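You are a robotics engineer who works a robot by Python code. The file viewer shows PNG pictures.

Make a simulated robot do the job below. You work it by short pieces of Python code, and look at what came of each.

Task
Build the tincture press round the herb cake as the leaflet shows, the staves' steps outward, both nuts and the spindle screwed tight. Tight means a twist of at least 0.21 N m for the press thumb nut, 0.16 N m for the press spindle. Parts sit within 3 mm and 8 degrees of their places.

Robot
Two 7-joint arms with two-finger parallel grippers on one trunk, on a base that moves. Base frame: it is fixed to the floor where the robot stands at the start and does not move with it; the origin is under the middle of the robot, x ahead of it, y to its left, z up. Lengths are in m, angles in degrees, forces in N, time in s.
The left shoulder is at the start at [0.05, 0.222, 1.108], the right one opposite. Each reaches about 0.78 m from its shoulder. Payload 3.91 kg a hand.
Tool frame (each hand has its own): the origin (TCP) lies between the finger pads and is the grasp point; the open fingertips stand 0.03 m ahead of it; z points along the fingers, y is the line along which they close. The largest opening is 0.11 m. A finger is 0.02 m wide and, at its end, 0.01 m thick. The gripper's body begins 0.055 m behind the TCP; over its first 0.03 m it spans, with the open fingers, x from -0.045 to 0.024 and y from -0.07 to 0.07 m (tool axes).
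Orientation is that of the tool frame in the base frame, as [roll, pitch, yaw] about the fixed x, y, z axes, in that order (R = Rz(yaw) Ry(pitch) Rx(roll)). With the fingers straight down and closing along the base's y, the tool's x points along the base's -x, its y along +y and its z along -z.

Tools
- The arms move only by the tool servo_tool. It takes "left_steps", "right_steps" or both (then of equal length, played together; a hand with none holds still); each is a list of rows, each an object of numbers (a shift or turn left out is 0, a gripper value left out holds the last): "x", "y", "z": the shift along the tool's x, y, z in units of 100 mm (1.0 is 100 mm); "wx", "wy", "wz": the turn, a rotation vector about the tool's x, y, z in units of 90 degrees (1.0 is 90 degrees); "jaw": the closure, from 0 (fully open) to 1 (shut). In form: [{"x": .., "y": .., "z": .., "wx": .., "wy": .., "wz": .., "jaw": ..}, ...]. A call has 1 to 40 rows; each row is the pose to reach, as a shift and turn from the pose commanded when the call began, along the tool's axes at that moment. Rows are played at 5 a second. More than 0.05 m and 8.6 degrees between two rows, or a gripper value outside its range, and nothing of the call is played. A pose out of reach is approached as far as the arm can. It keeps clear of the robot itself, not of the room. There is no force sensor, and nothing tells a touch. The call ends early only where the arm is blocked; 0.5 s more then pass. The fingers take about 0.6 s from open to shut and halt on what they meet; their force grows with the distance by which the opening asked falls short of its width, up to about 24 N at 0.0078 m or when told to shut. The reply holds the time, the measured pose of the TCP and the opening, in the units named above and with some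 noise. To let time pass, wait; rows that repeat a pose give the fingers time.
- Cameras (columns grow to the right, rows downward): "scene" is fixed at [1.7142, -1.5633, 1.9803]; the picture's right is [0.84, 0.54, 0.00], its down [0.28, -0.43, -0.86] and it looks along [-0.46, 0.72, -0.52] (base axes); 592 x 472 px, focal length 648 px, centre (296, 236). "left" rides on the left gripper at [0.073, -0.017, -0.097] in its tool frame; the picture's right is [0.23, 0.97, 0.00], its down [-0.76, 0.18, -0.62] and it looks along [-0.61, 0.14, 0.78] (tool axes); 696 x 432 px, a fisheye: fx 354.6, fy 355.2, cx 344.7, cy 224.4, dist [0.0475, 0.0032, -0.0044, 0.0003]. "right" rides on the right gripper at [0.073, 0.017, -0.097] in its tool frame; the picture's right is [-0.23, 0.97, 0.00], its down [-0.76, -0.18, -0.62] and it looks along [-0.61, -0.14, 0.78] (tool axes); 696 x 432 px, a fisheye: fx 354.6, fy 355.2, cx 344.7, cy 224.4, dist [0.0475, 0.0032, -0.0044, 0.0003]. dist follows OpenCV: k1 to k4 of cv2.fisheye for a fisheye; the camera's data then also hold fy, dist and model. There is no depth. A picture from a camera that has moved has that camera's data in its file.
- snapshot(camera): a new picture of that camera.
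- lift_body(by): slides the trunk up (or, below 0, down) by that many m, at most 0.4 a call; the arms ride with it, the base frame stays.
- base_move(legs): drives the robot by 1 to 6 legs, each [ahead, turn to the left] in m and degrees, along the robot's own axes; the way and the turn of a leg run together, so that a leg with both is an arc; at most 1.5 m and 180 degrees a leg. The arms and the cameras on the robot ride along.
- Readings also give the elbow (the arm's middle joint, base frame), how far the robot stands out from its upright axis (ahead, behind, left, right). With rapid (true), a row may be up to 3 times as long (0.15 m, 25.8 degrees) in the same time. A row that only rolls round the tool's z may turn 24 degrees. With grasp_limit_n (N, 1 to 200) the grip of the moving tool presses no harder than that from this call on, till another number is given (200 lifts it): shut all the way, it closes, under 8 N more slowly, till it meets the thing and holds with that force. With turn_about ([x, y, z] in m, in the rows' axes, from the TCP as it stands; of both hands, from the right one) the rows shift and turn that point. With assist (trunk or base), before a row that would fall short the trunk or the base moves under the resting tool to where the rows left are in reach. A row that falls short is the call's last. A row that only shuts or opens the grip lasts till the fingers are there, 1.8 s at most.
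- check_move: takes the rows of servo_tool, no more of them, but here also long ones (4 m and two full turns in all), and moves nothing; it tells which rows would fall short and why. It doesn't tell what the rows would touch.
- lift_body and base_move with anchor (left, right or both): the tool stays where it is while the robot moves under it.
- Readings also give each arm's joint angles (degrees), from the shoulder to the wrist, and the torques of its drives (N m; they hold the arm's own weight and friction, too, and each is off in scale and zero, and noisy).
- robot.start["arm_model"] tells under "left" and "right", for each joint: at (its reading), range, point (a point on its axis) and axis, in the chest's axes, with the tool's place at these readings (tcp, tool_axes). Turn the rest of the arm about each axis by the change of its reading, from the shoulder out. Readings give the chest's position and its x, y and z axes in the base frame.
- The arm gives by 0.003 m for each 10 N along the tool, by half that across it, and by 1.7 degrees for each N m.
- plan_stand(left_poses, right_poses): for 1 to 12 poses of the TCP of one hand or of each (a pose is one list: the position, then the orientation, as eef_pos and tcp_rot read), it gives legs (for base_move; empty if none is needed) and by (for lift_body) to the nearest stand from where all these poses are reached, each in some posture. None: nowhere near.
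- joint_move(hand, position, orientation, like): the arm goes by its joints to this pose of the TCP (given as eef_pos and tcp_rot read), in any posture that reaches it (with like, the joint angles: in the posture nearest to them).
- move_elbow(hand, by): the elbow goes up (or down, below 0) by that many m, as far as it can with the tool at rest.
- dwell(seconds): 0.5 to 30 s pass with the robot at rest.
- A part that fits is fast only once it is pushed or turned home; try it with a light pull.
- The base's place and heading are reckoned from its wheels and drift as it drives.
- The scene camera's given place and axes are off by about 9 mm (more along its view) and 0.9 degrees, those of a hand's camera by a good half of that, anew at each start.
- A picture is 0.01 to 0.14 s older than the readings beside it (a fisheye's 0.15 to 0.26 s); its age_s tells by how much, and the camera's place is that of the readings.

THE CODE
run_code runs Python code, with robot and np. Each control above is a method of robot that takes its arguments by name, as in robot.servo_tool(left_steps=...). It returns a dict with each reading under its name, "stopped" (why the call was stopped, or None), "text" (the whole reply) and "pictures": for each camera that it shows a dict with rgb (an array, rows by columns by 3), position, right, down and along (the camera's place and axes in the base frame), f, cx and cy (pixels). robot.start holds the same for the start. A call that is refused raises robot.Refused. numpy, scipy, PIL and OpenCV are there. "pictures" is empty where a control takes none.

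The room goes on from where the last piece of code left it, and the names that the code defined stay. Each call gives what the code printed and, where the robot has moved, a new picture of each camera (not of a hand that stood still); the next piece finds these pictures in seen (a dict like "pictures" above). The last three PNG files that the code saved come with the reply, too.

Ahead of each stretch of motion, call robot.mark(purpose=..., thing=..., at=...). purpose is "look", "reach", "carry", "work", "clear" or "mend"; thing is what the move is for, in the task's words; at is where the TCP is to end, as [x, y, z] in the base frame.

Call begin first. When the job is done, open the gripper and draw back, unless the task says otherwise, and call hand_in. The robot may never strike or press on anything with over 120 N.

Request:
begin()

```text
The code runs in /workdir/runs/start0.
time: 0.0
left_eef_pos: [0.4033, -0.0113, 1.2297]
left_tcp_rot: [-179.8, 0.2, -179.9]
left_finger_gap: 0.1101
left_joint angles: [132.3, 3.1, -91.5, 60.2, -52.2, 110.4, -116.4]
left_joint torques: [10.8, 3.3, 3.74, -3.18, -0.04, -0.09, 0.06]
left_elbow: [0.2687, 0.2172, 1.309]
right_eef_pos: [0.3132, -0.3442, 1.1565]
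right_tcp_rot: [-180.0, 0.0, -180.0]
right_finger_gap: 0.1102
right_joint angles: [-3.3, 117.8, 34.0, 108.2, -52.7, 106.2, -147.0]
right_joint torques: [4.89, 8.04, 4.43, -2.82, 0.02, 0.03, 0.0]
right_elbow: [0.0729, -0.478, 1.2561]
trunk travel left (down, up): [-0.35, 0.132]
robot x, y, heading: [-0.0043, 0.0013, -0.1]
stands out: [0.449, 0.293, 0.293, 0.553]
chest position: [-0.0011, -0.0003, 1.1078]
chest axes: [[1.0, 0.0, 0.0], [0.0, 1.0, 0.0], [0.0, 0.0, 1.0]]
at 0 s; pictures: scene, right, left
```

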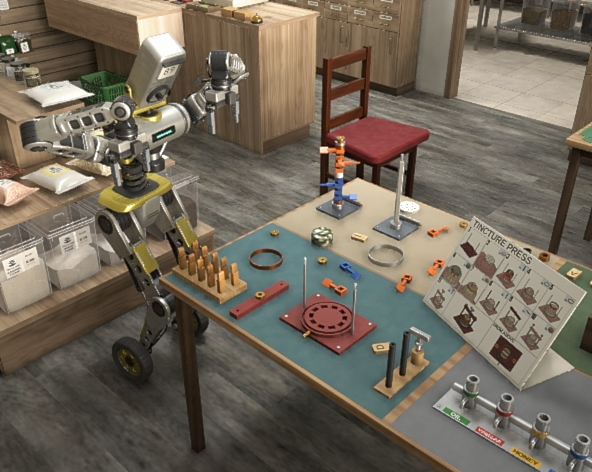

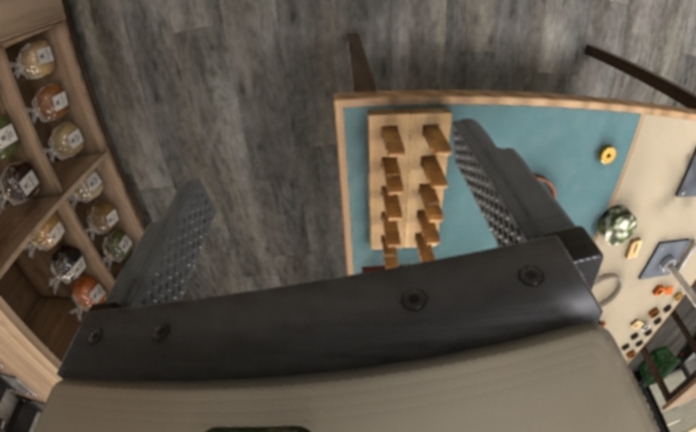

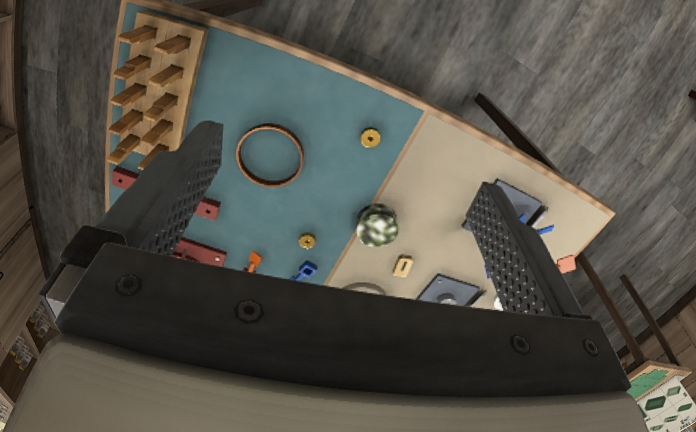

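```python
from PIL import Image
import cv2, json
S=robot.start
print(S.keys())
print(S['text'] if 'text' in S else '')
for k,v in S['pictures'].items():
    print(k,{a:(b if a!='rgb' else b.shape) for a,b in v.items()})
print(S['arm_model'])
def crop(img,x0,y0,x1,y1,s,name):
    im=Image.fromarray(np.asarray(img).astype(np.uint8)).crop((x0,y0,x1,y1)).resize((int((x1-x0)*s),int((y1-y0)*s)),Image.LANCZOS)
    im.save(name)
sc=S['pictures']['scene']['rgb']
crop(sc,410,200,592,400,5,'a.png')
crop(sc,160,200,450,420,4,'b.png')
crop(sc,290,120,480,300,5,'c.png')
```

```text
dict_keys(['stopped', 'text', 'time', 'left_eef_pos', 'left_tcp_rot', 'left_finger_gap', 'left_joint angles', 'left_joint torques', 'left_elbow', 'right_eef_pos', 'right_tcp_rot', 'right_finger_gap', 'right_joint angles', 'right_joint torques', 'right_elbow', 'trunk travel left (down, up)', 'robot x, y, heading', 'stands out', 'chest position', 'chest axes', 'pictures', 'arm_model'])
time: 0.0
left_eef_pos: [0.4033, -0.0113, 1.2297]
left_tcp_rot: [-179.8, 0.2, -179.9]
left_finger_gap: 0.1101
left_joint angles: [132.3, 3.1, -91.5, 60.2, -52.2, 110.4, -116.4]
left_joint torques: [10.8, 3.3, 3.74, -3.18, -0.04, -0.09, 0.06]
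left_elbow: [0.2687, 0.2172, 1.309]
right_eef_pos: [0.3132, -0.3442, 1.1565]
right_tcp_rot: [-180.0, 0.0, -180.0]
right_finger_gap: 0.1102
right_joint angles: [-3.3, 117.8, 34.0, 108.2, -52.7, 106.2, -147.0]
right_joint torques: [4.89, 8.04, 4.43, -2.82, 0.02, 0.03, 0.0]
right_elbow: [0.0729, -0.478, 1.2561]
trunk travel left (down, up): [-0.35, 0.132]
robot x, y, heading: [-0.0043, 0.0013, -0.1]
stands out: [0.449, 0.293, 0.293, 0.553]
chest position: [-0.0011, -0.0003, 1.1078]
chest axes: [[1.0, 0.0, 0.0], [0.0, 1.0, 0.0], [0.0, 0.0, 1.0]]
scene {'position': array([ 1.7142, -1.5633,  1.9803]), 'right': array([0.8413, 0.5405, 0.    ]), 'down': array([ 0.2794, -0.435 , -0.856 ]), 'along': array([-0.4627,  0.7202, -0.517 ]), 'f': 648.4, 'cx': 296.0, 'cy': 236.0, 'age_s': 0.106, 'rgb': (472, 592, 3)}
right {'position': array([ 0.2404, -0.3272,  1.2549]), 'right': array([ 0.2252,  0.9743, -0.0017]), 'down': array([ 0.7618, -0.175 ,  0.6237]), 'along': array([ 0.6074, -0.1417, -0.7817]), 'f': 354.6, 'cx': 344.7, 'cy': 224.4, 'fy': 355.2, 'dist': array([ 0.0475,  0.0032, -0.0044,  0.0003]), 'model': 'fisheye', 'age_s': 0.195, 'rgb': (432, 696, 3)}
left {'position': array([ 0.3299, -0.0289,  1.326 ]), 'right': array([-2.284e-01,  9.736e-01, -8.000e-04]), 'down': array([0.7609, 0.179 , 0.6237]), 'along': array([ 0.6074,  0.1419, -0.7816]), 'f': 354.6, 'cx': 344.7, 'cy': 224.4, 'fy': 355.2, 'dist': array([ 0.0475,  0.0032, -0.0044,  0.0003]), 'model': 'fisheye', 'age_s': 0.209, 'rgb': (432, 696, 3)}
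{'left': {'at': [132.29, 3.13, -91.48, 60.18, -52.23, 110.38, -116.38], 'range': [[-66.0, 170.0], [-23.0, 147.0], [-147.0, 147.0], [2.0, 144.0], [-164.0, 164.0], [-115.0, 115.0], [-172.0, 172.0]], 'point': [[0.05, 0.1578, 0.0], [0.05, 0.2222, 0.0], [0.1159, 0.2271, 0.06], [0.271, 0.2185, 0.2003], [0.3217, 0.1521, 0.244], [0.4034, -0.0122, 0.3124], [0.4035, -0.0122, 0.2574]], 'axis': [[0.0, -1.0, 0.0], [-0.6729, 0.0, 0.7397], [-0.7386, -0.0546, -0.6719], [0.6716, 0.0258, -0.7404], [-0.4174, 0.8389, -0.3494], [0.8952, 0.4456, 0.0004], [-0.0009, 0.0009, 1.0]], 'slides': [False, False, False, False, False, False, False], 'tcp': [0.4036, -0.0124, 0.1224], 'tool_axes': [[-1.0, -0.0015, -0.0009], [-0.0015, 1.0, -0.0009], [0.0009, -0.0009, -1.0]]}, 'right': {'at': [-3.27, 117.83, 33.97, 108.17, -52.74, 106.19, -146.99], 'range': [[-66.0, 170.0], [-23.0, 147.0], [-147.0, 147.0], [2.0, 144.0], [-164.0, 164.0], [-115.0, 115.0], [-172.0, 172.0]], 'point': [[0.05, -0.1578, 0.0], [0.05, -0.2222, 0.0], [0.0524, -0.3012, 0.0416], [0.075, -0.4802, 0.1476], [0.1551, -0.4471, 0.1849], [0.3128, -0.3446, 0.2395], [0.3128, -0.3446, 0.1845]], 'axis': [[0.0, -1.0, 0.0], [-0.9984, 0.0, 0.057], [0.0266, -0.8843, 0.4662], [-0.516, 0.3872, 0.7641], [0.8052, 0.5236, 0.2784], [-0.545, 0.8384, -0.0007], [-0.0001, -0.0009, -1.0]], 'slides': [False, False, False, False, False, False, False], 'tcp': [0.3128, -0.3447, 0.0495], 'tool_axes': [[-1.0, -0.0003, 0.0001], [-0.0003, 1.0, -0.0009], [-0.0001, -0.0009, -1.0]]}}
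at 0 s; pictures: a.png, b.png, c.png
```

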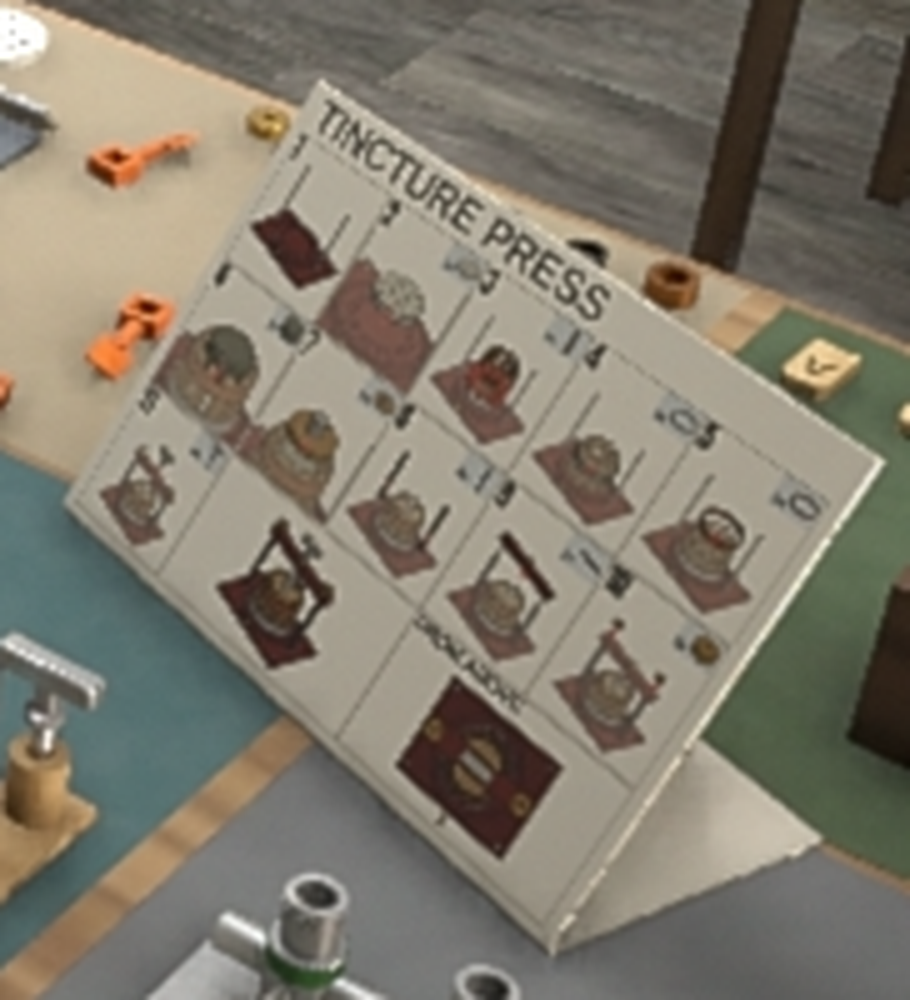

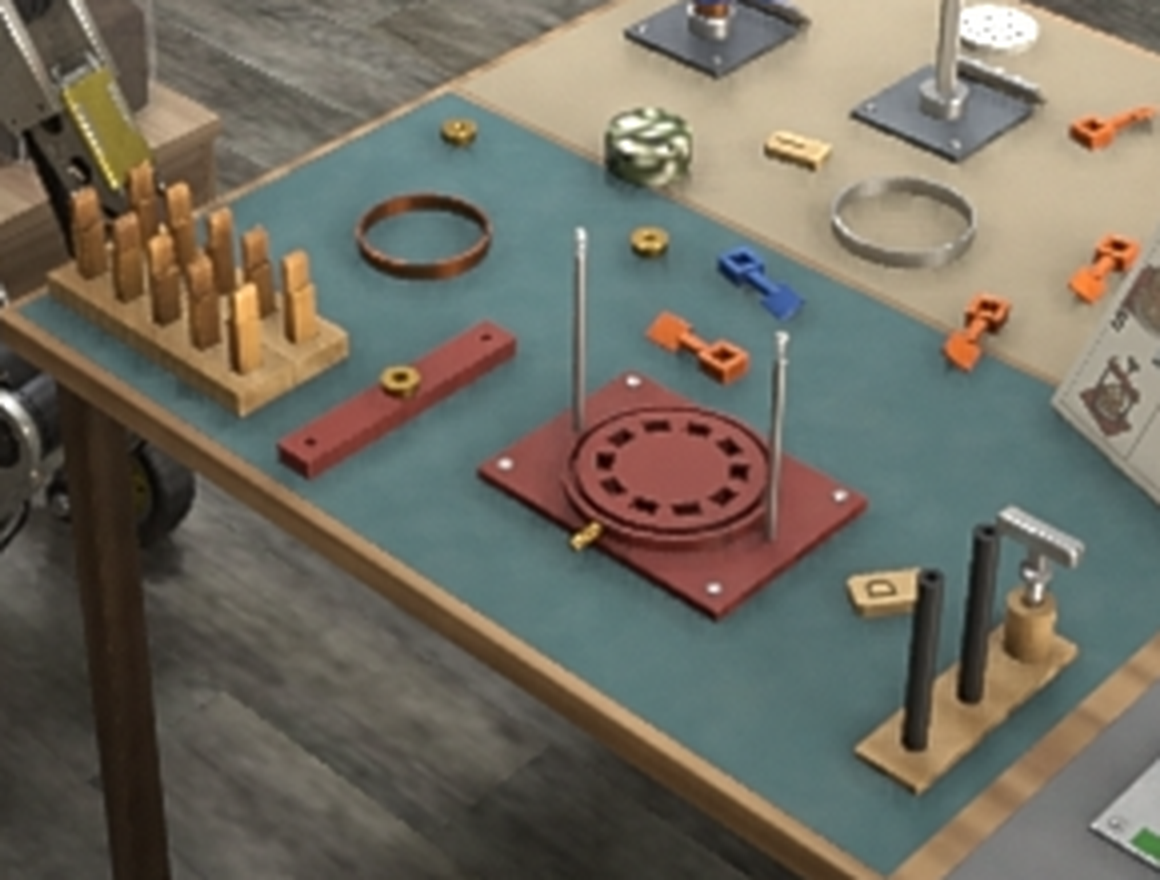

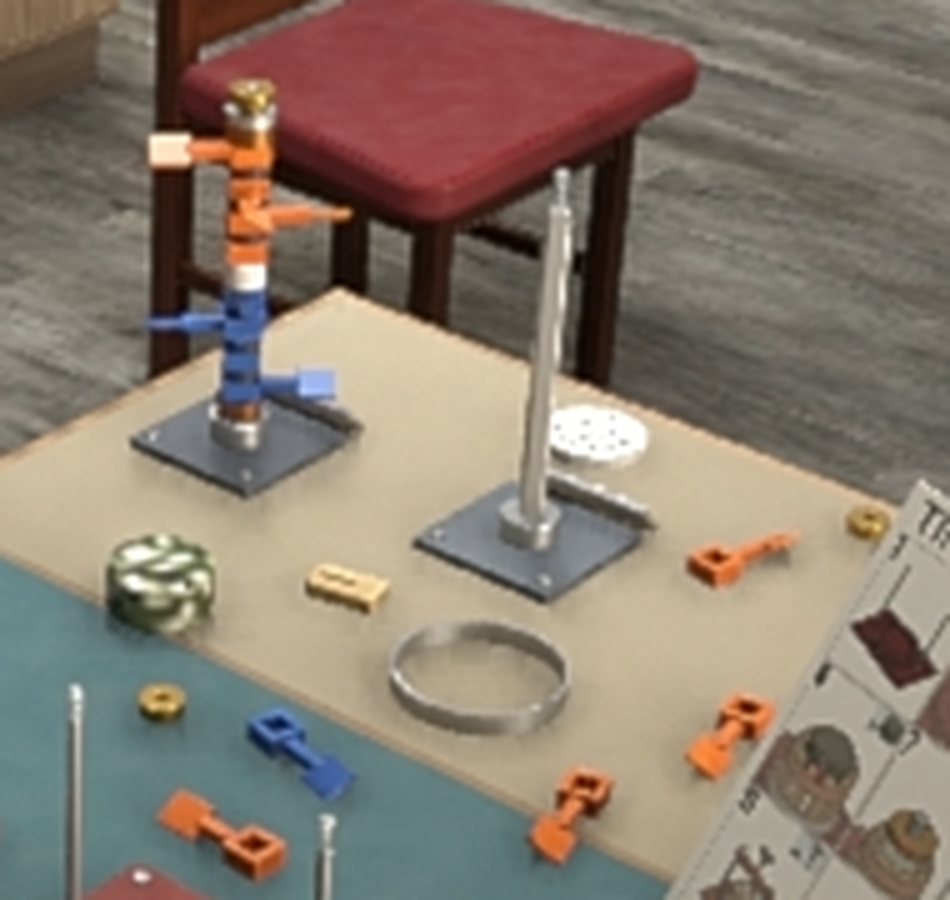

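```python
import time,datetime
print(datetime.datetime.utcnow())
def avg(cam,n=8):
    ims=[]
    for i in range(n):
        r=robot.snapshot(camera=cam); p=r['pictures'][cam]; ims.append(p['rgb'].astype(np.float32))
    p=dict(p); p['rgb']=np.clip(np.mean(ims,0)+.5,0,255).astype(np.uint8); p['f32']=np.mean(ims,0)
    p['std']=np.std(ims,0).mean()
    return p,r
SC0,r=avg('scene',12); print(SC0['std'], r['time'], r.keys())
L0,r=avg('left',6); R0,r=avg('right',6); print(L0['std'],R0['std'],r['time'])
crop(SC0['rgb'],0,0,592,472,2.5,'a.png')
crop(L0['rgb'],90,0,640,330,2.6,'b.png')
crop(R0['rgb'],320,70,696,370,3.5,'c.png')
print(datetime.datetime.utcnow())
```

```text
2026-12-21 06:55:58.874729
Traceback (most recent call last):
  File "code2", line 11, in <module>
    SC0,r=avg('scene',12); print(SC0['std'], r['time'], r.keys())
                                             ~^^^^^^^^
KeyError: 'time'
at 0 s; pictures: none, as the robot has not moved
```

```python
print(SC0['std'], r.keys(), r['text'])
L0,r=avg('left',6); R0,r=avg('right',6); print(L0['std'],R0['std'])
crop(SC0['rgb'],0,0,592,472,2.5,'a.png')
crop(L0['rgb'],90,0,640,330,2.6,'b.png')
crop(R0['rgb'],320,70,696,370,3.5,'c.png')
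```

```text
0.72262675 dict_keys(['stopped', 'text', 'taken', 'pictures']) taken
2.2691307 3.8917954
at 0 s; pictures: a.png, b.png, c.png
```

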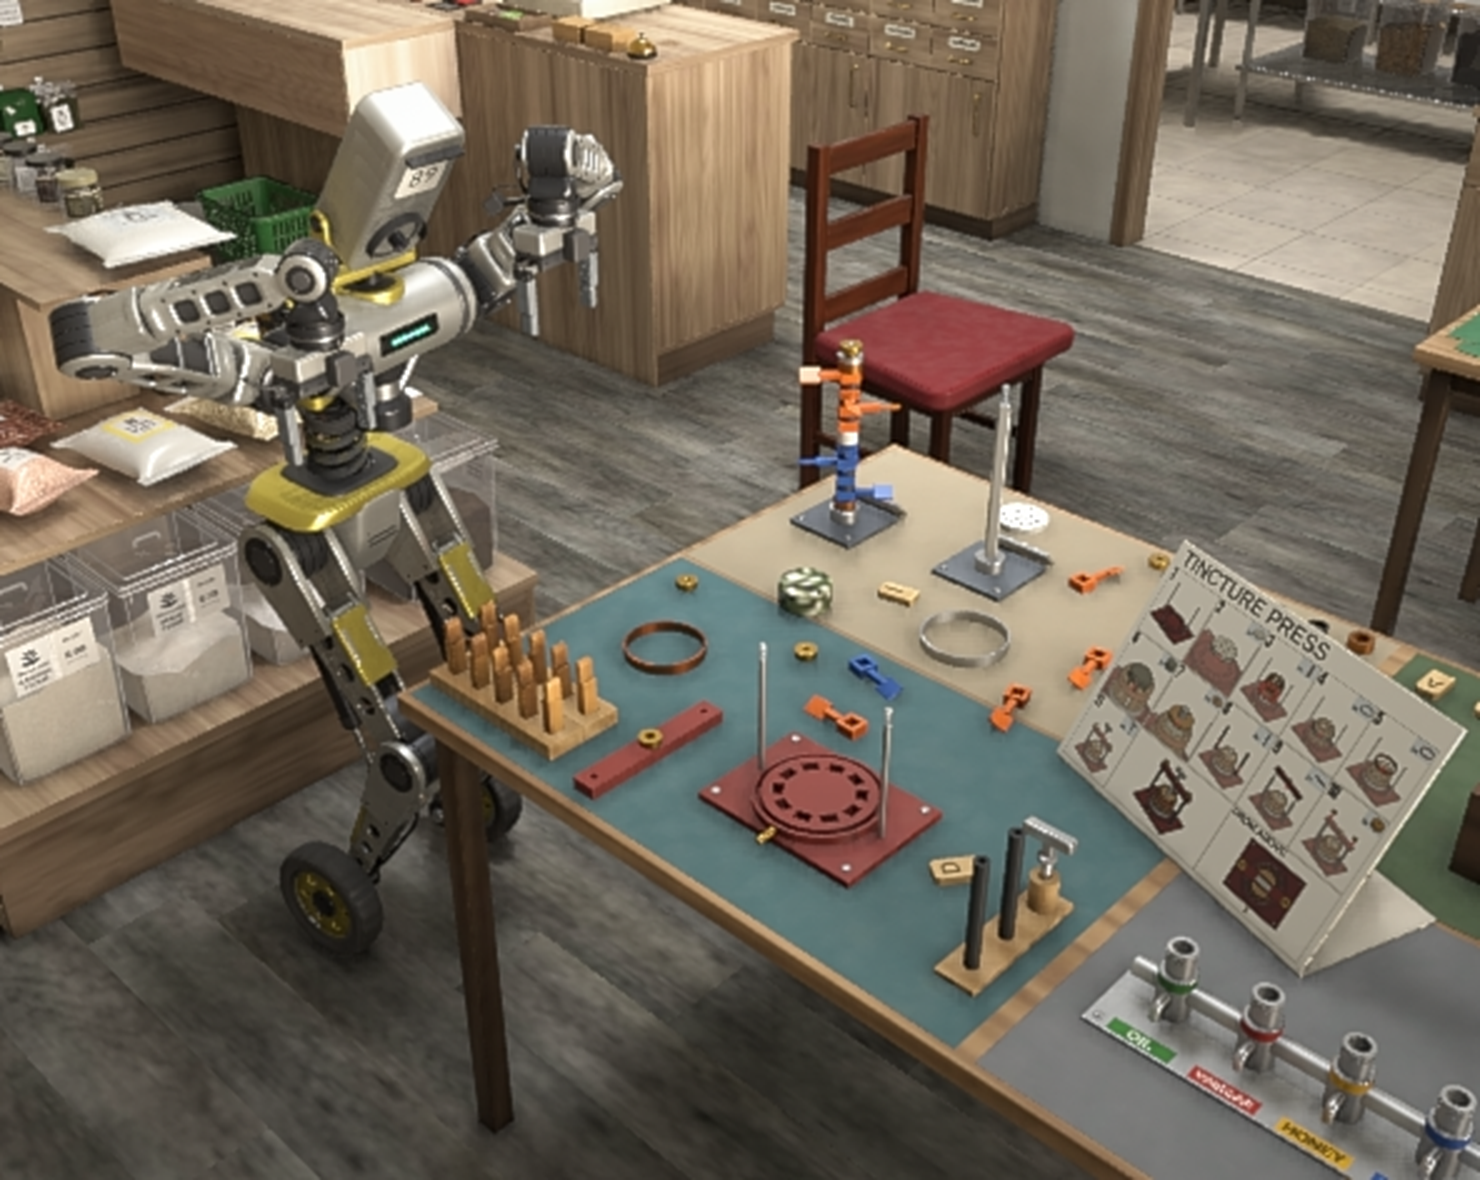

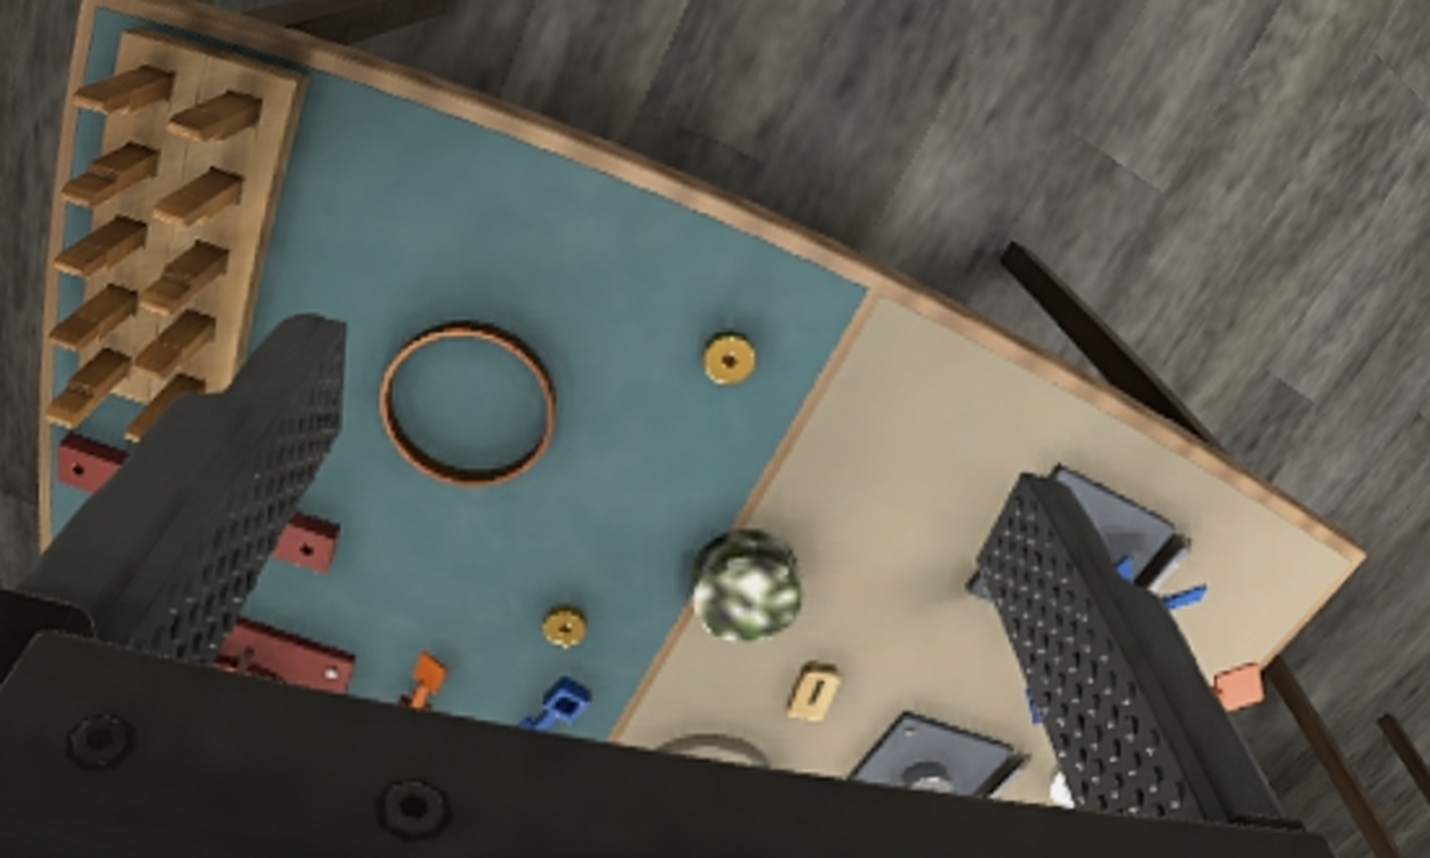

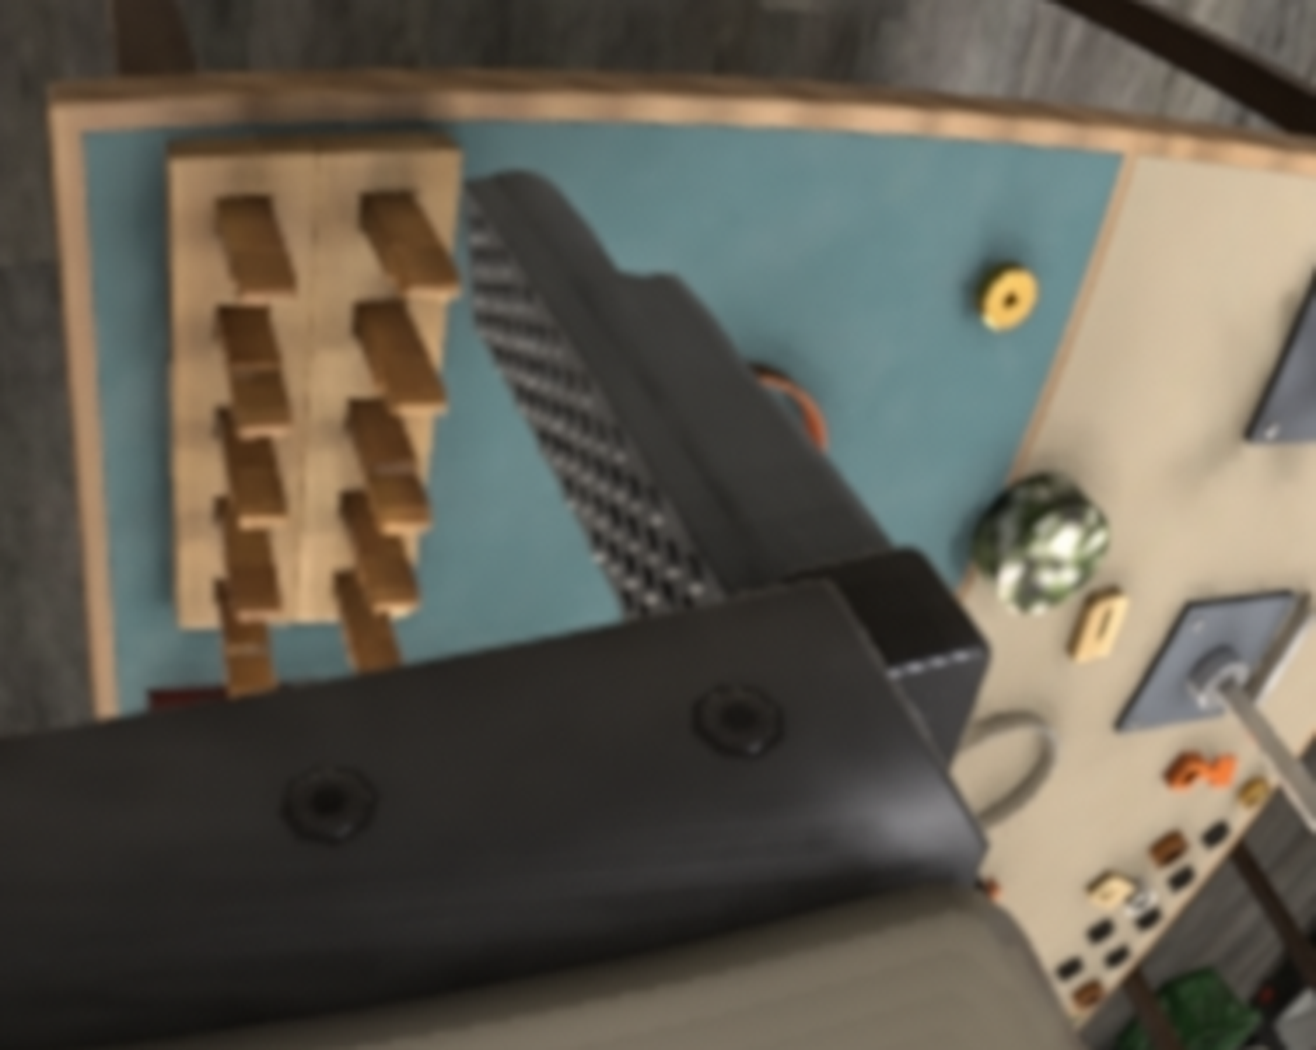

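```python
from scipy.spatial.transform import Rotation as Rot
from scipy.optimize import least_squares
np.set_printoptions(precision=4,suppress=True,linewidth=160)
def camR(c): 
    M=np.array([c['right'],c['down'],c['along']]).T
    U,_,Vt=np.linalg.svd(M); return U@Vt
def ray(c,uv):
    uv=np.atleast_2d(np.array(uv,float))
    x=(uv[:,0]-c['cx'])/c['f']; y=(uv[:,1]-c['cy'])/c.get('fy',c['f'])
    if c.get('model')=='fisheye':
        td=np.hypot(x,y)+1e-12; k=c['dist']; t=td.copy()
        for i in range(10):
            t2=t*t; f=t*(1+k[0]*t2+k[1]*t2**2+k[2]*t2**3+k[3]*t2**4)-td
            t-=f/(1+3*k[0]*t2+5*k[1]*t2**2+7*k[2]*t2**3+9*k[3]*t2**4)
        d=np.stack([x/td*np.sin(t),y/td*np.sin(t),np.cos(t)],1)
    else:
        d=np.stack([x,y,np.ones_like(x)],1); d/=np.linalg.norm(d,axis=1)[:,None]
    return d@camR(c).T
def proj(c,P):
    P=np.atleast_2d(np.array(P,float)); q=(P-c['position'])@camR(c)
    if c.get('model')=='fisheye':
        r=np.hypot(q[:,0],q[:,1])+1e-12; t=np.arctan2(r,q[:,2]); k=c['dist']; t2=t*t
        td=t*(1+k[0]*t2+k[1]*t2**2+k[2]*t2**3+k[3]*t2**4)
        x=q[:,0]/r*td; y=q[:,1]/r*td
    else: x=q[:,0]/q[:,2]; y=q[:,1]/q[:,2]
    return np.stack([c['cx']+c['f']*x,c['cy']+c.get('fy',c['f'])*y],1)
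def onz(c,uv,z):
    d=ray(c,uv); t=(z-c['position'][2])/d[:,2]; return c['position']+d*t[:,None]
def tri(obs):
    A=np.zeros((3,3));b=np.zeros(3)
    for c,uv in obs:
        d=ray(c,uv)[0]; M=np.eye(3)-np.outer(d,d); A+=M; b+=M@c['position']
    P=np.linalg.solve(A,b); return P,[np.round(proj(c,P)[0]-np.array(uv),1) for c,uv in obs]
s=lambda u,v:(u/2.5,v/2.5); l=lambda u,v:(90+u/2.6,v/2.6); rr=lambda u,v:(320+u/3.5,70+v/3.5)
print('nut1',tri([(SC0,s(686,580)),(L0,l(729,360)),(R0,rr(1010,299))]))
print('nut1 LR',tri([(L0,l(729,360)),(R0,rr(1010,299))]))
print('nut2',tri([(SC0,s(806,650)),(L0,l(565,629))]))
print('corner',tri([(SC0,s(399,696)),(R0,rr(50,100))]))
print('mat',tri([(SC0,s(682,558)),(L0,l(868,291)),(R0,rr(1123,155))]))
print('far corner',tri([(SC0,s(895,446)),(L0,l(1366,556))]))
print('plate screw',tri([(SC0,s(795,738)),(L0,l(330,674))]))
print('beam hole',tri([(SC0,s(593,776)),(L0,l(78,469))]),tri([(SC0,s(704,711)),(L0,l(307,549))]))
```

```text
nut1 (array([0.5647, 0.072 , 0.7841]), [array([-1.6,  1.6]), array([1.3, 1.1]), array([2.4, 1.9])])
nut1 LR (array([0.5651, 0.0707, 0.778 ]), [array([ 0.3, -0.4]), array([-0.1,  0.5])])
nut2 (array([0.8083, 0.0066, 0.7918]), [array([-0.5,  0.4]), array([0.6, 0.9])])
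corner (array([ 0.4023, -0.3652,  0.7781]), [array([-5. ,  1.4]), array([10.6,  5.2])])
mat (array([0.5033, 0.1506, 0.7629]), [array([-1.5,  1.6]), array([1.4, 1.1]), array([2.4, 1.9])])
far corner (array([0.5866, 0.6868, 0.7615]), [array([ 0.6, -1. ]), array([-1.3, -1.6])])
plate screw (array([ 0.9011, -0.1782,  0.7974]), [array([-0.9,  0.5]), array([0.8, 1.2])])
beam hole (array([ 0.7375, -0.3779,  0.8008]), [array([-2.5,  0.5]), array([2.4, 2.9])]) (array([ 0.7743, -0.1939,  0.7977]), [array([-1.7,  0.7]), array([1.8, 2.5])])
at 0 s; pictures: none, as the robot has not moved
```

```python
def ortho(c,x0,x1,y0,y1,z,res,name=None,grid=0.1,img=None):
    xs=np.arange(x0,x1,res); ys=np.arange(y1,y0,-res)
    X,Y=np.meshgrid(xs,ys); P=np.stack([X.ravel(),Y.ravel(),np.full(X.size,z)],1)
    uv=proj(c,P).astype(np.float32)-0.5
    im=cv2.remap(c['rgb'] if img is None else img,uv[:,0].reshape(X.shape),uv[:,1].reshape(X.shape),cv2.INTER_CUBIC)
    if grid:
        im=im.copy(); ov=im.copy()
        for gx in np.arange(np.ceil(x0/grid)*grid,x1,grid):
            u=int(round((gx-x0)/res)); cv2.line(ov,(u,0),(u,im.shape[0]),(255,255,0),1); cv2.putText(im,'%.3g'%gx,(u+2,12),0,0.45,(255,255,0),1);cv2.putText(ov,'%.3g'%gx,(u+2,12),0,0.45,(255,255,0),1)
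        for gy in np.arange(np.ceil(y0/grid)*grid,y1,grid):
            v=int(round((y1-gy)/res)); cv2.line(ov,(0,v),(im.shape[1],v),(255,255,0),1); cv2.putText(im,'%.3g'%round(gy,4),(2,v-2),0,0.45,(255,255,0),1);cv2.putText(ov,'%.3g'%round(gy,4),(2,v-2),0,0.45,(255,255,0),1)
        im=cv2.addWeighted(im,.7,ov,.3,0)
    if name: Image.fromarray(im).save(name)
    return im
ortho(SC0,0.2,1.9,-0.8,0.9,0.77,0.0013,'a.png')
a=lambda u,v:(410+u/5,200+v/5)
src=np.float32([a(322,78),a(885,462),a(552,952),a(65,503)])-0.5
W,H=1500,1100
M=cv2.getPerspectiveTransform(src,np.float32([[0,0],[W,0],[W,H],[0,H]]))
Image.fromarray(cv2.warpPerspective(SC0['rgb'],M,(W,H),flags=cv2.INTER_LANCZOS4)).save('b.png')
```

```text
at 0 s; pictures: a.png, b.png
```

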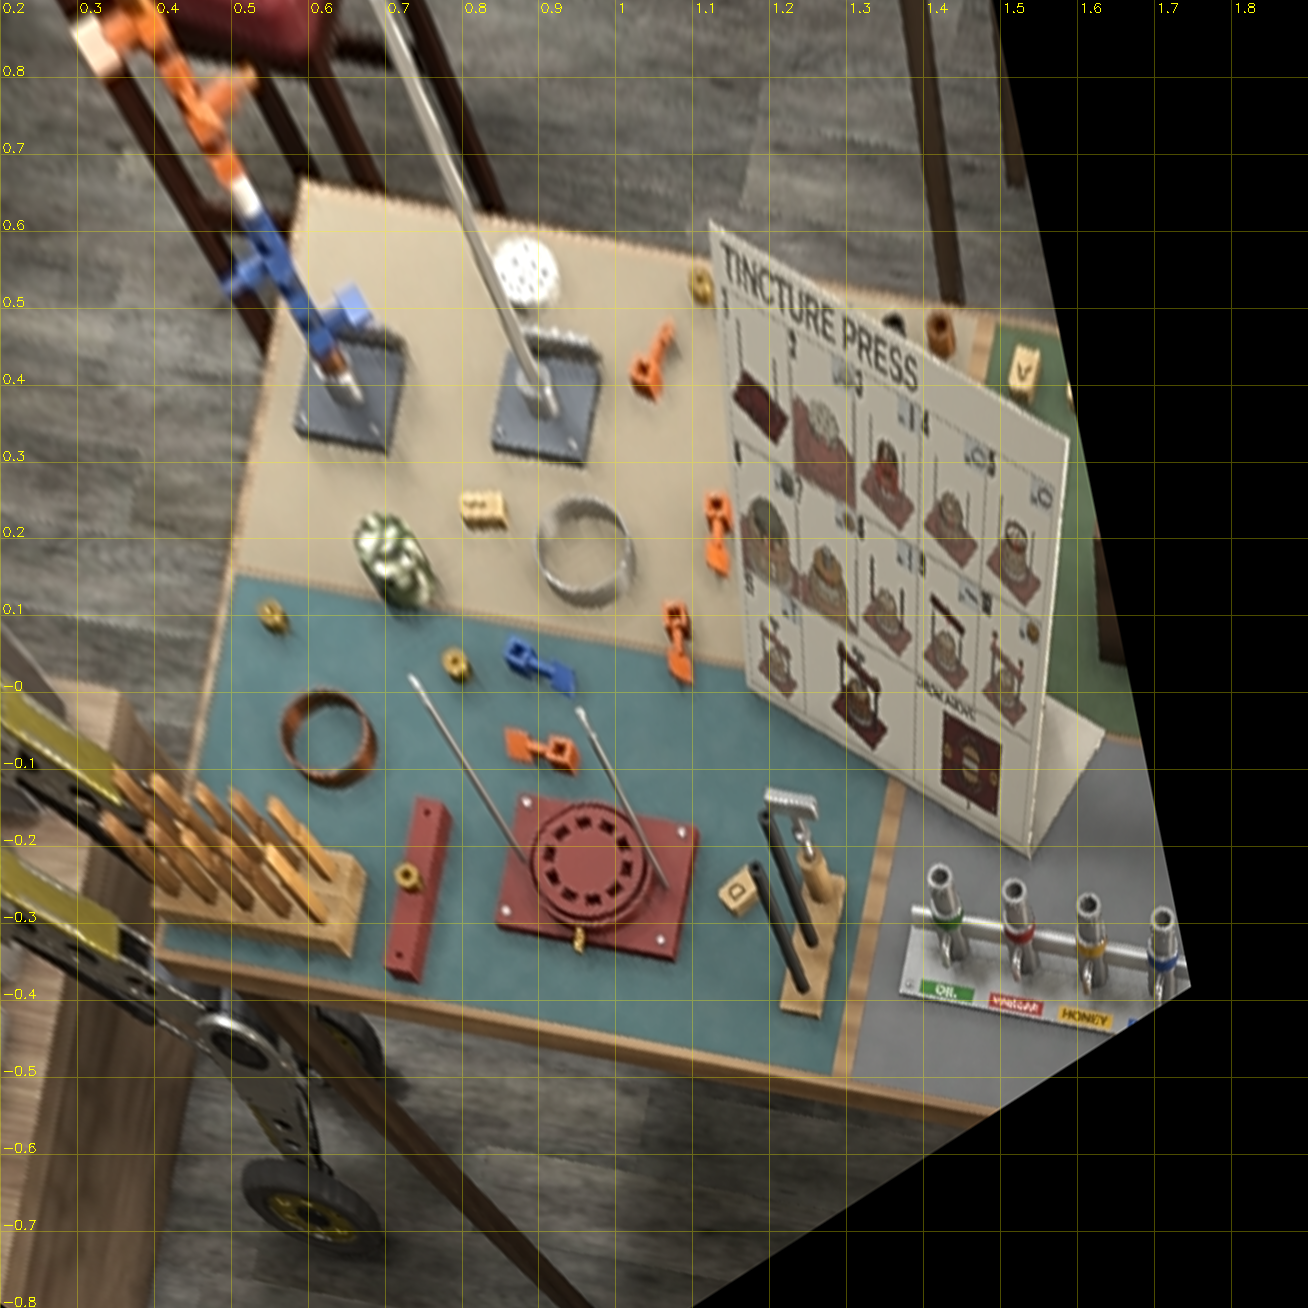

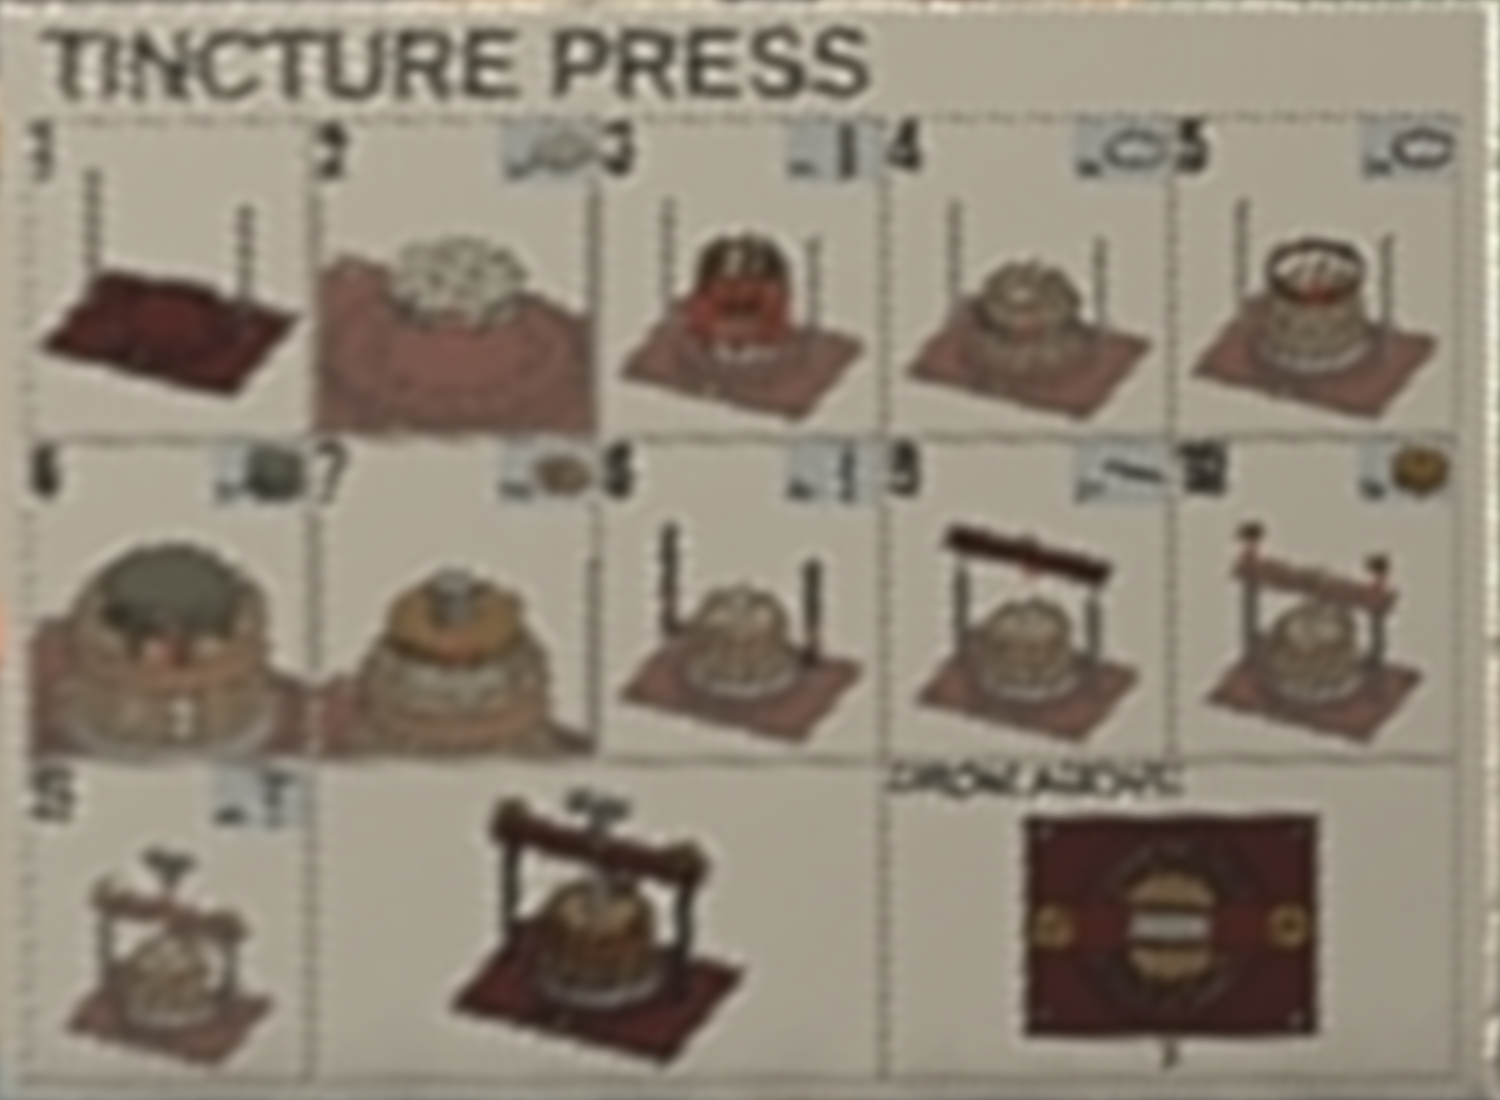

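```python
R0,r=avg('right',24)
crop(R0['rgb'],590,250,696,380,9,'a.png')
ortho(R0,0.7,2.0,-0.2,0.9,0.77,0.0012,'b.png')
ortho(SC0,-2.0,2.2,-1.5,3.0,0.0,0.004,'c.png',grid=0.5)
```

```text
at 0 s; pictures: a.png, b.png, c.png
```

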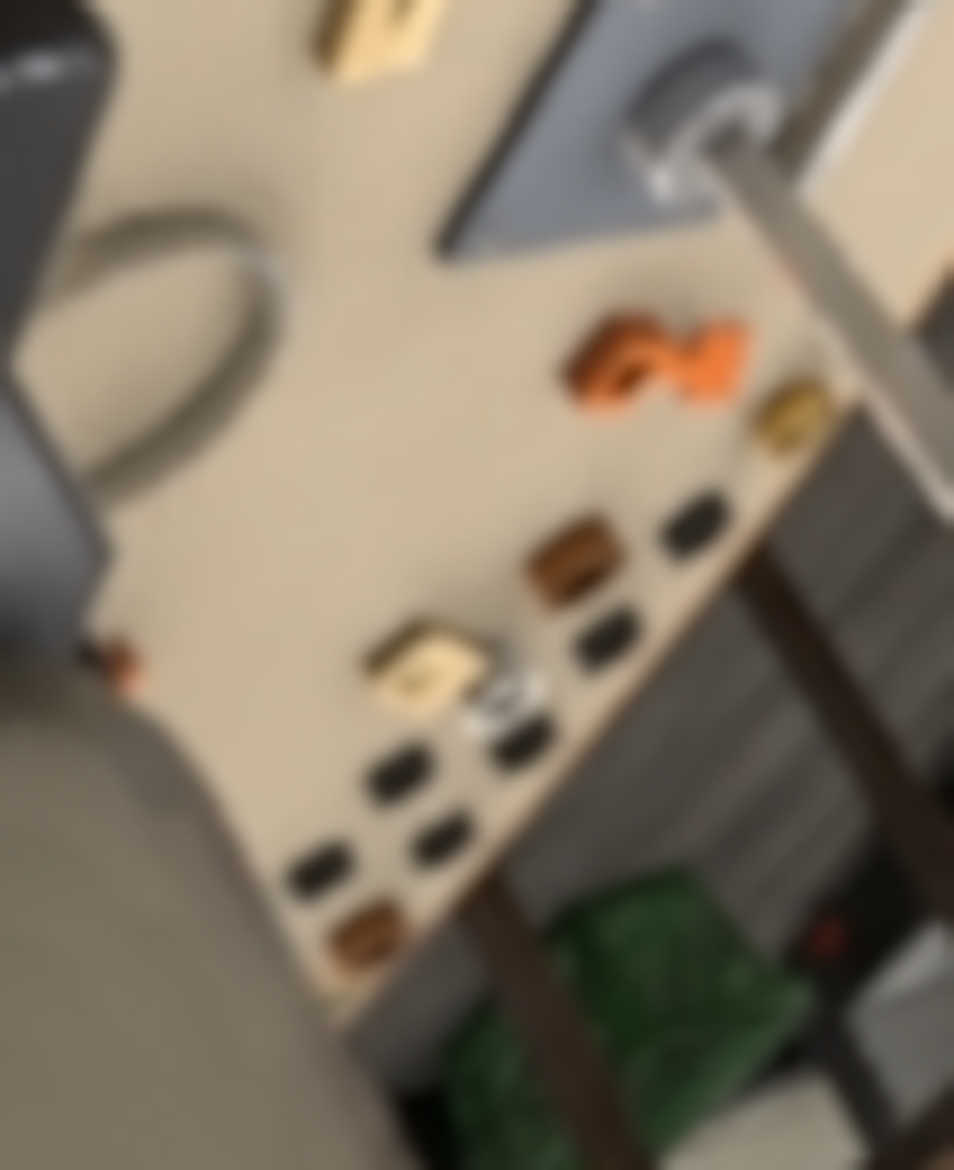

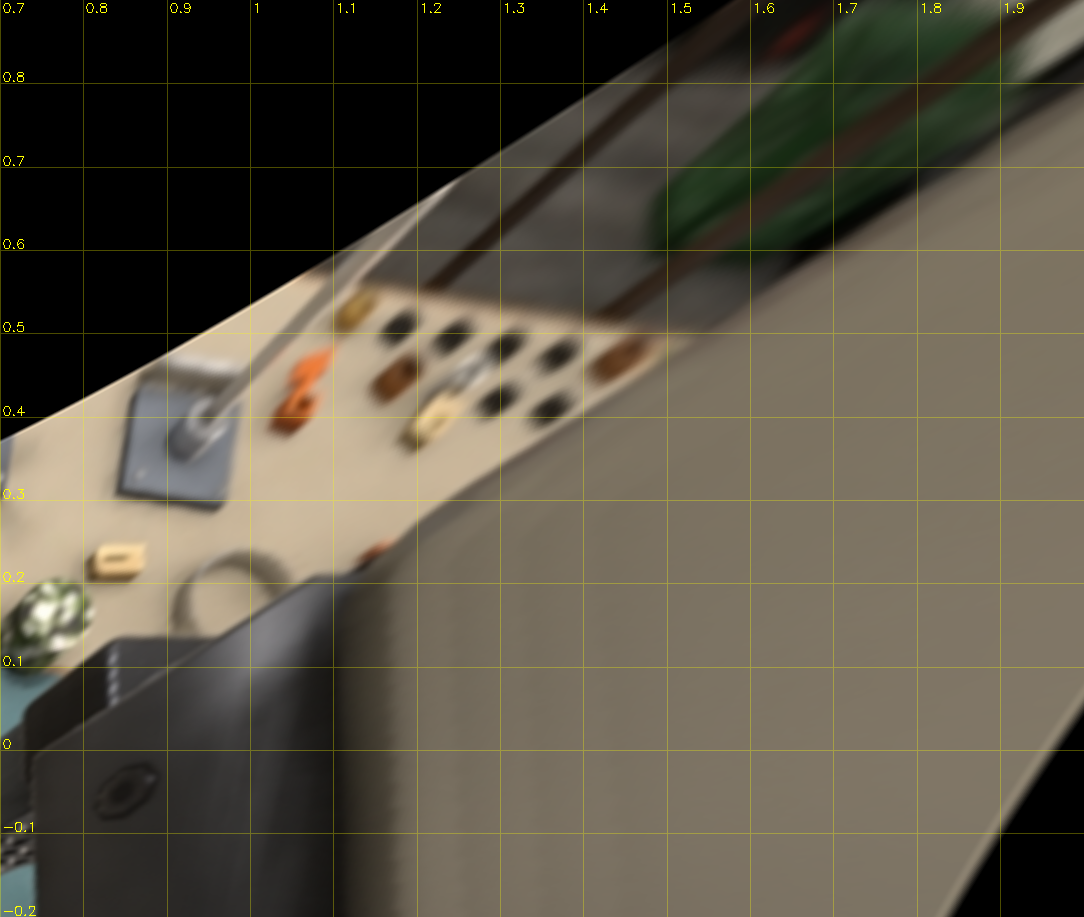

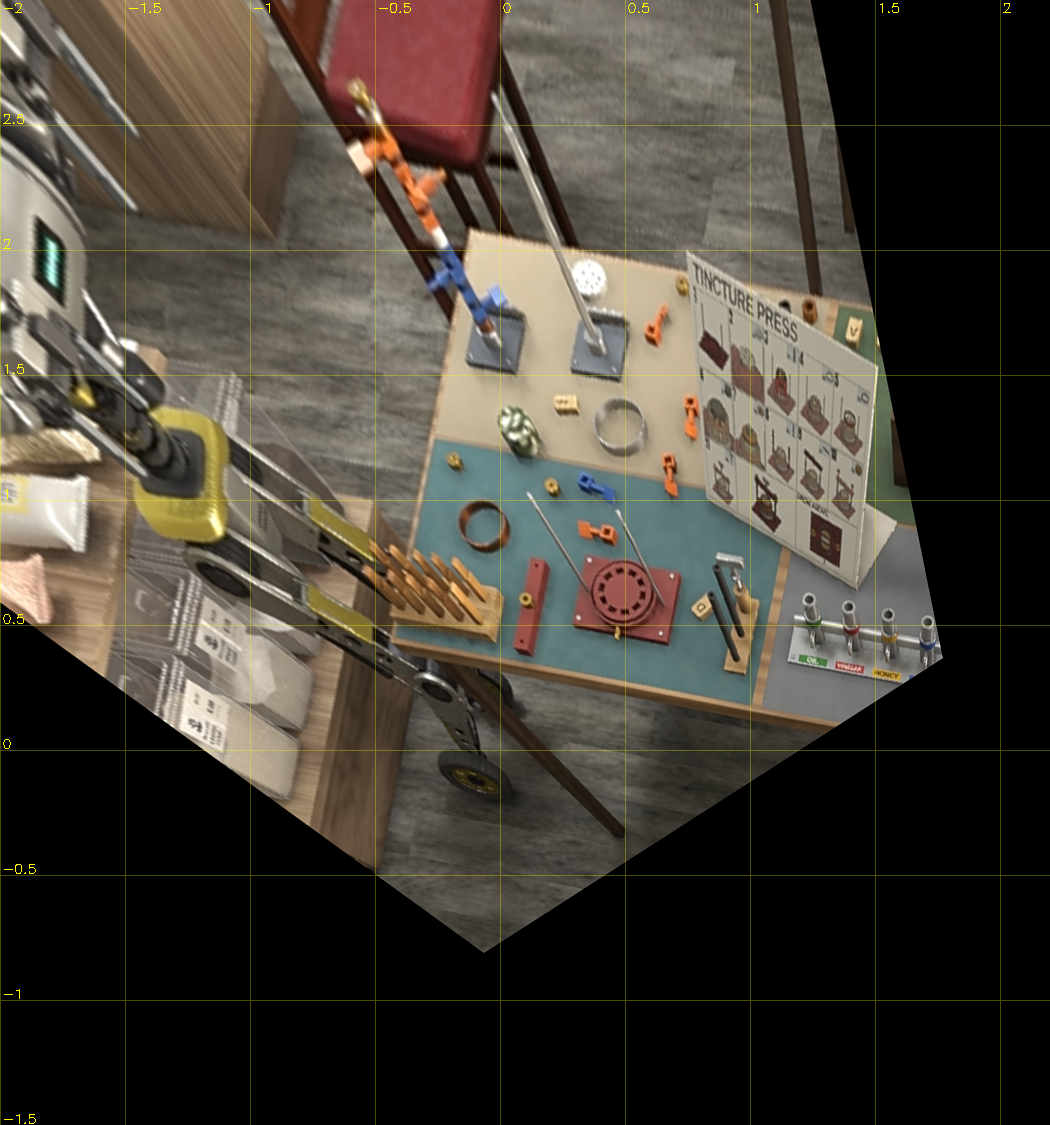

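```python
def onplane(c,uv,p0,n):
    d=ray(c,uv); t=((np.array(p0)-c['position'])@np.array(n))/(d@np.array(n)); return c['position']+d*t[:,None]
def height(c,base_uv,top_uv,z0=0.77):
    P=onz(c,base_uv,z0)[0]; d=ray(c,top_uv)[0]
    t=np.linalg.norm((P-c['position'])[:2])/np.linalg.norm(d[:2]); return P,(c['position']+d*t)
print('stirrer',height(SC0,s(845,524),s(850,343)))
print('post',height(SC0,s(989,572),s(1006,385)))
print('rodL',height(SC0,s(762,772),s(763,645),0.78))
print('rodR',height(SC0,s(884,838),s(889,710),0.78))
print('spacer',height(SC0,s(973,966),s(982,860),0.78))
print('chair seat z.46',onz(SC0,[s(818,338),s(920,290),s(1074,328),s(945,398)],0.47))
print('counter',onz(SC0,[s(657,385),s(775,345),s(520,330)],0.0))
print('shelf',onz(SC0,[s(10,935),s(300,775)],0.0), onz(SC0,[s(537,575),s(0,845)],0.22))
print('table leg',onz(SC0,[s(497,1130)],0.0))
print('other table',onz(SC0,[s(1413,352),s(1480,305)],0.77))
for y in (-0.14,-0.18):
    print('hip,knee,wheel',onplane(SC0,[s(268,560),s(402,765),s(322,902),s(365,650),s(325,522),s(248,505)],[0,y,0],[0,1,0]))
print('hip front', onplane(SC0,[s(385,490),s(392,530),s(410,335),s(425,175),s(335,440)],[0,0,0],[0,1,0]))
crop(SC0['rgb'],0,20,270,400,3.5,'a.png')
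```

```text
stirrer (array([0.661 , 0.3769, 0.77  ]), array([0.6586, 0.3756, 1.0698]))
post (array([0.9116, 0.3638, 0.77  ]), array([0.9113, 0.3636, 1.0686]))
rodL (array([ 0.8922, -0.2346,  0.78  ]), array([ 0.892 , -0.2347,  0.9629]))
rodR (array([ 1.0747, -0.2635,  0.78  ]), array([ 1.0723, -0.2648,  0.9587]))
spacer (array([ 1.2496, -0.3942,  0.78  ]), array([ 1.2481, -0.3948,  0.9222]))
chair seat z.46 [[-0.1176  1.6381  0.47  ]
 [-0.0589  2.0619  0.47  ]
 [ 0.38    2.0339  0.47  ]
 [ 0.2992  1.4894  0.47  ]]
counter [[-0.9074  2.0583  0.    ]
 [-0.7726  2.5115  0.    ]
 [-1.5283  2.1741  0.    ]]
shelf [[-0.501  -0.4751 -0.    ]
 [-0.4094  0.1243  0.    ]] [[-0.259   0.7069  0.22  ]
 [-0.4545 -0.4692  0.22  ]]
table leg [[ 0.4904 -0.3431  0.    ]]
other table [[1.2367 1.5557 0.77  ]
 [1.2924 1.8823 0.77  ]]
hip,knee,wheel [[-0.0631 -0.14    0.7308]
 [ 0.1704 -0.14    0.4329]
 [-0.0778 -0.14    0.0282]
 [ 0.1239 -0.14    0.6316]
 [ 0.078  -0.14    0.8392]
 [-0.0871 -0.14    0.8197]]
hip,knee,wheel [[-0.0132 -0.18    0.7659]
 [ 0.2138 -0.18    0.4764]
 [-0.0275 -0.18    0.0831]
 [ 0.1686 -0.18    0.6695]
 [ 0.124  -0.18    0.8713]
 [-0.0365 -0.18    0.8523]]
hip front [[ 0.0625  0.      0.826 ]
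 [ 0.0667  0.      0.7571]
 [ 0.1524  0.      1.0995]
 [ 0.2128  0.      1.3394]
 [-0.0325  0.      0.886 ]]
at 0 s; pictures: a.png
```

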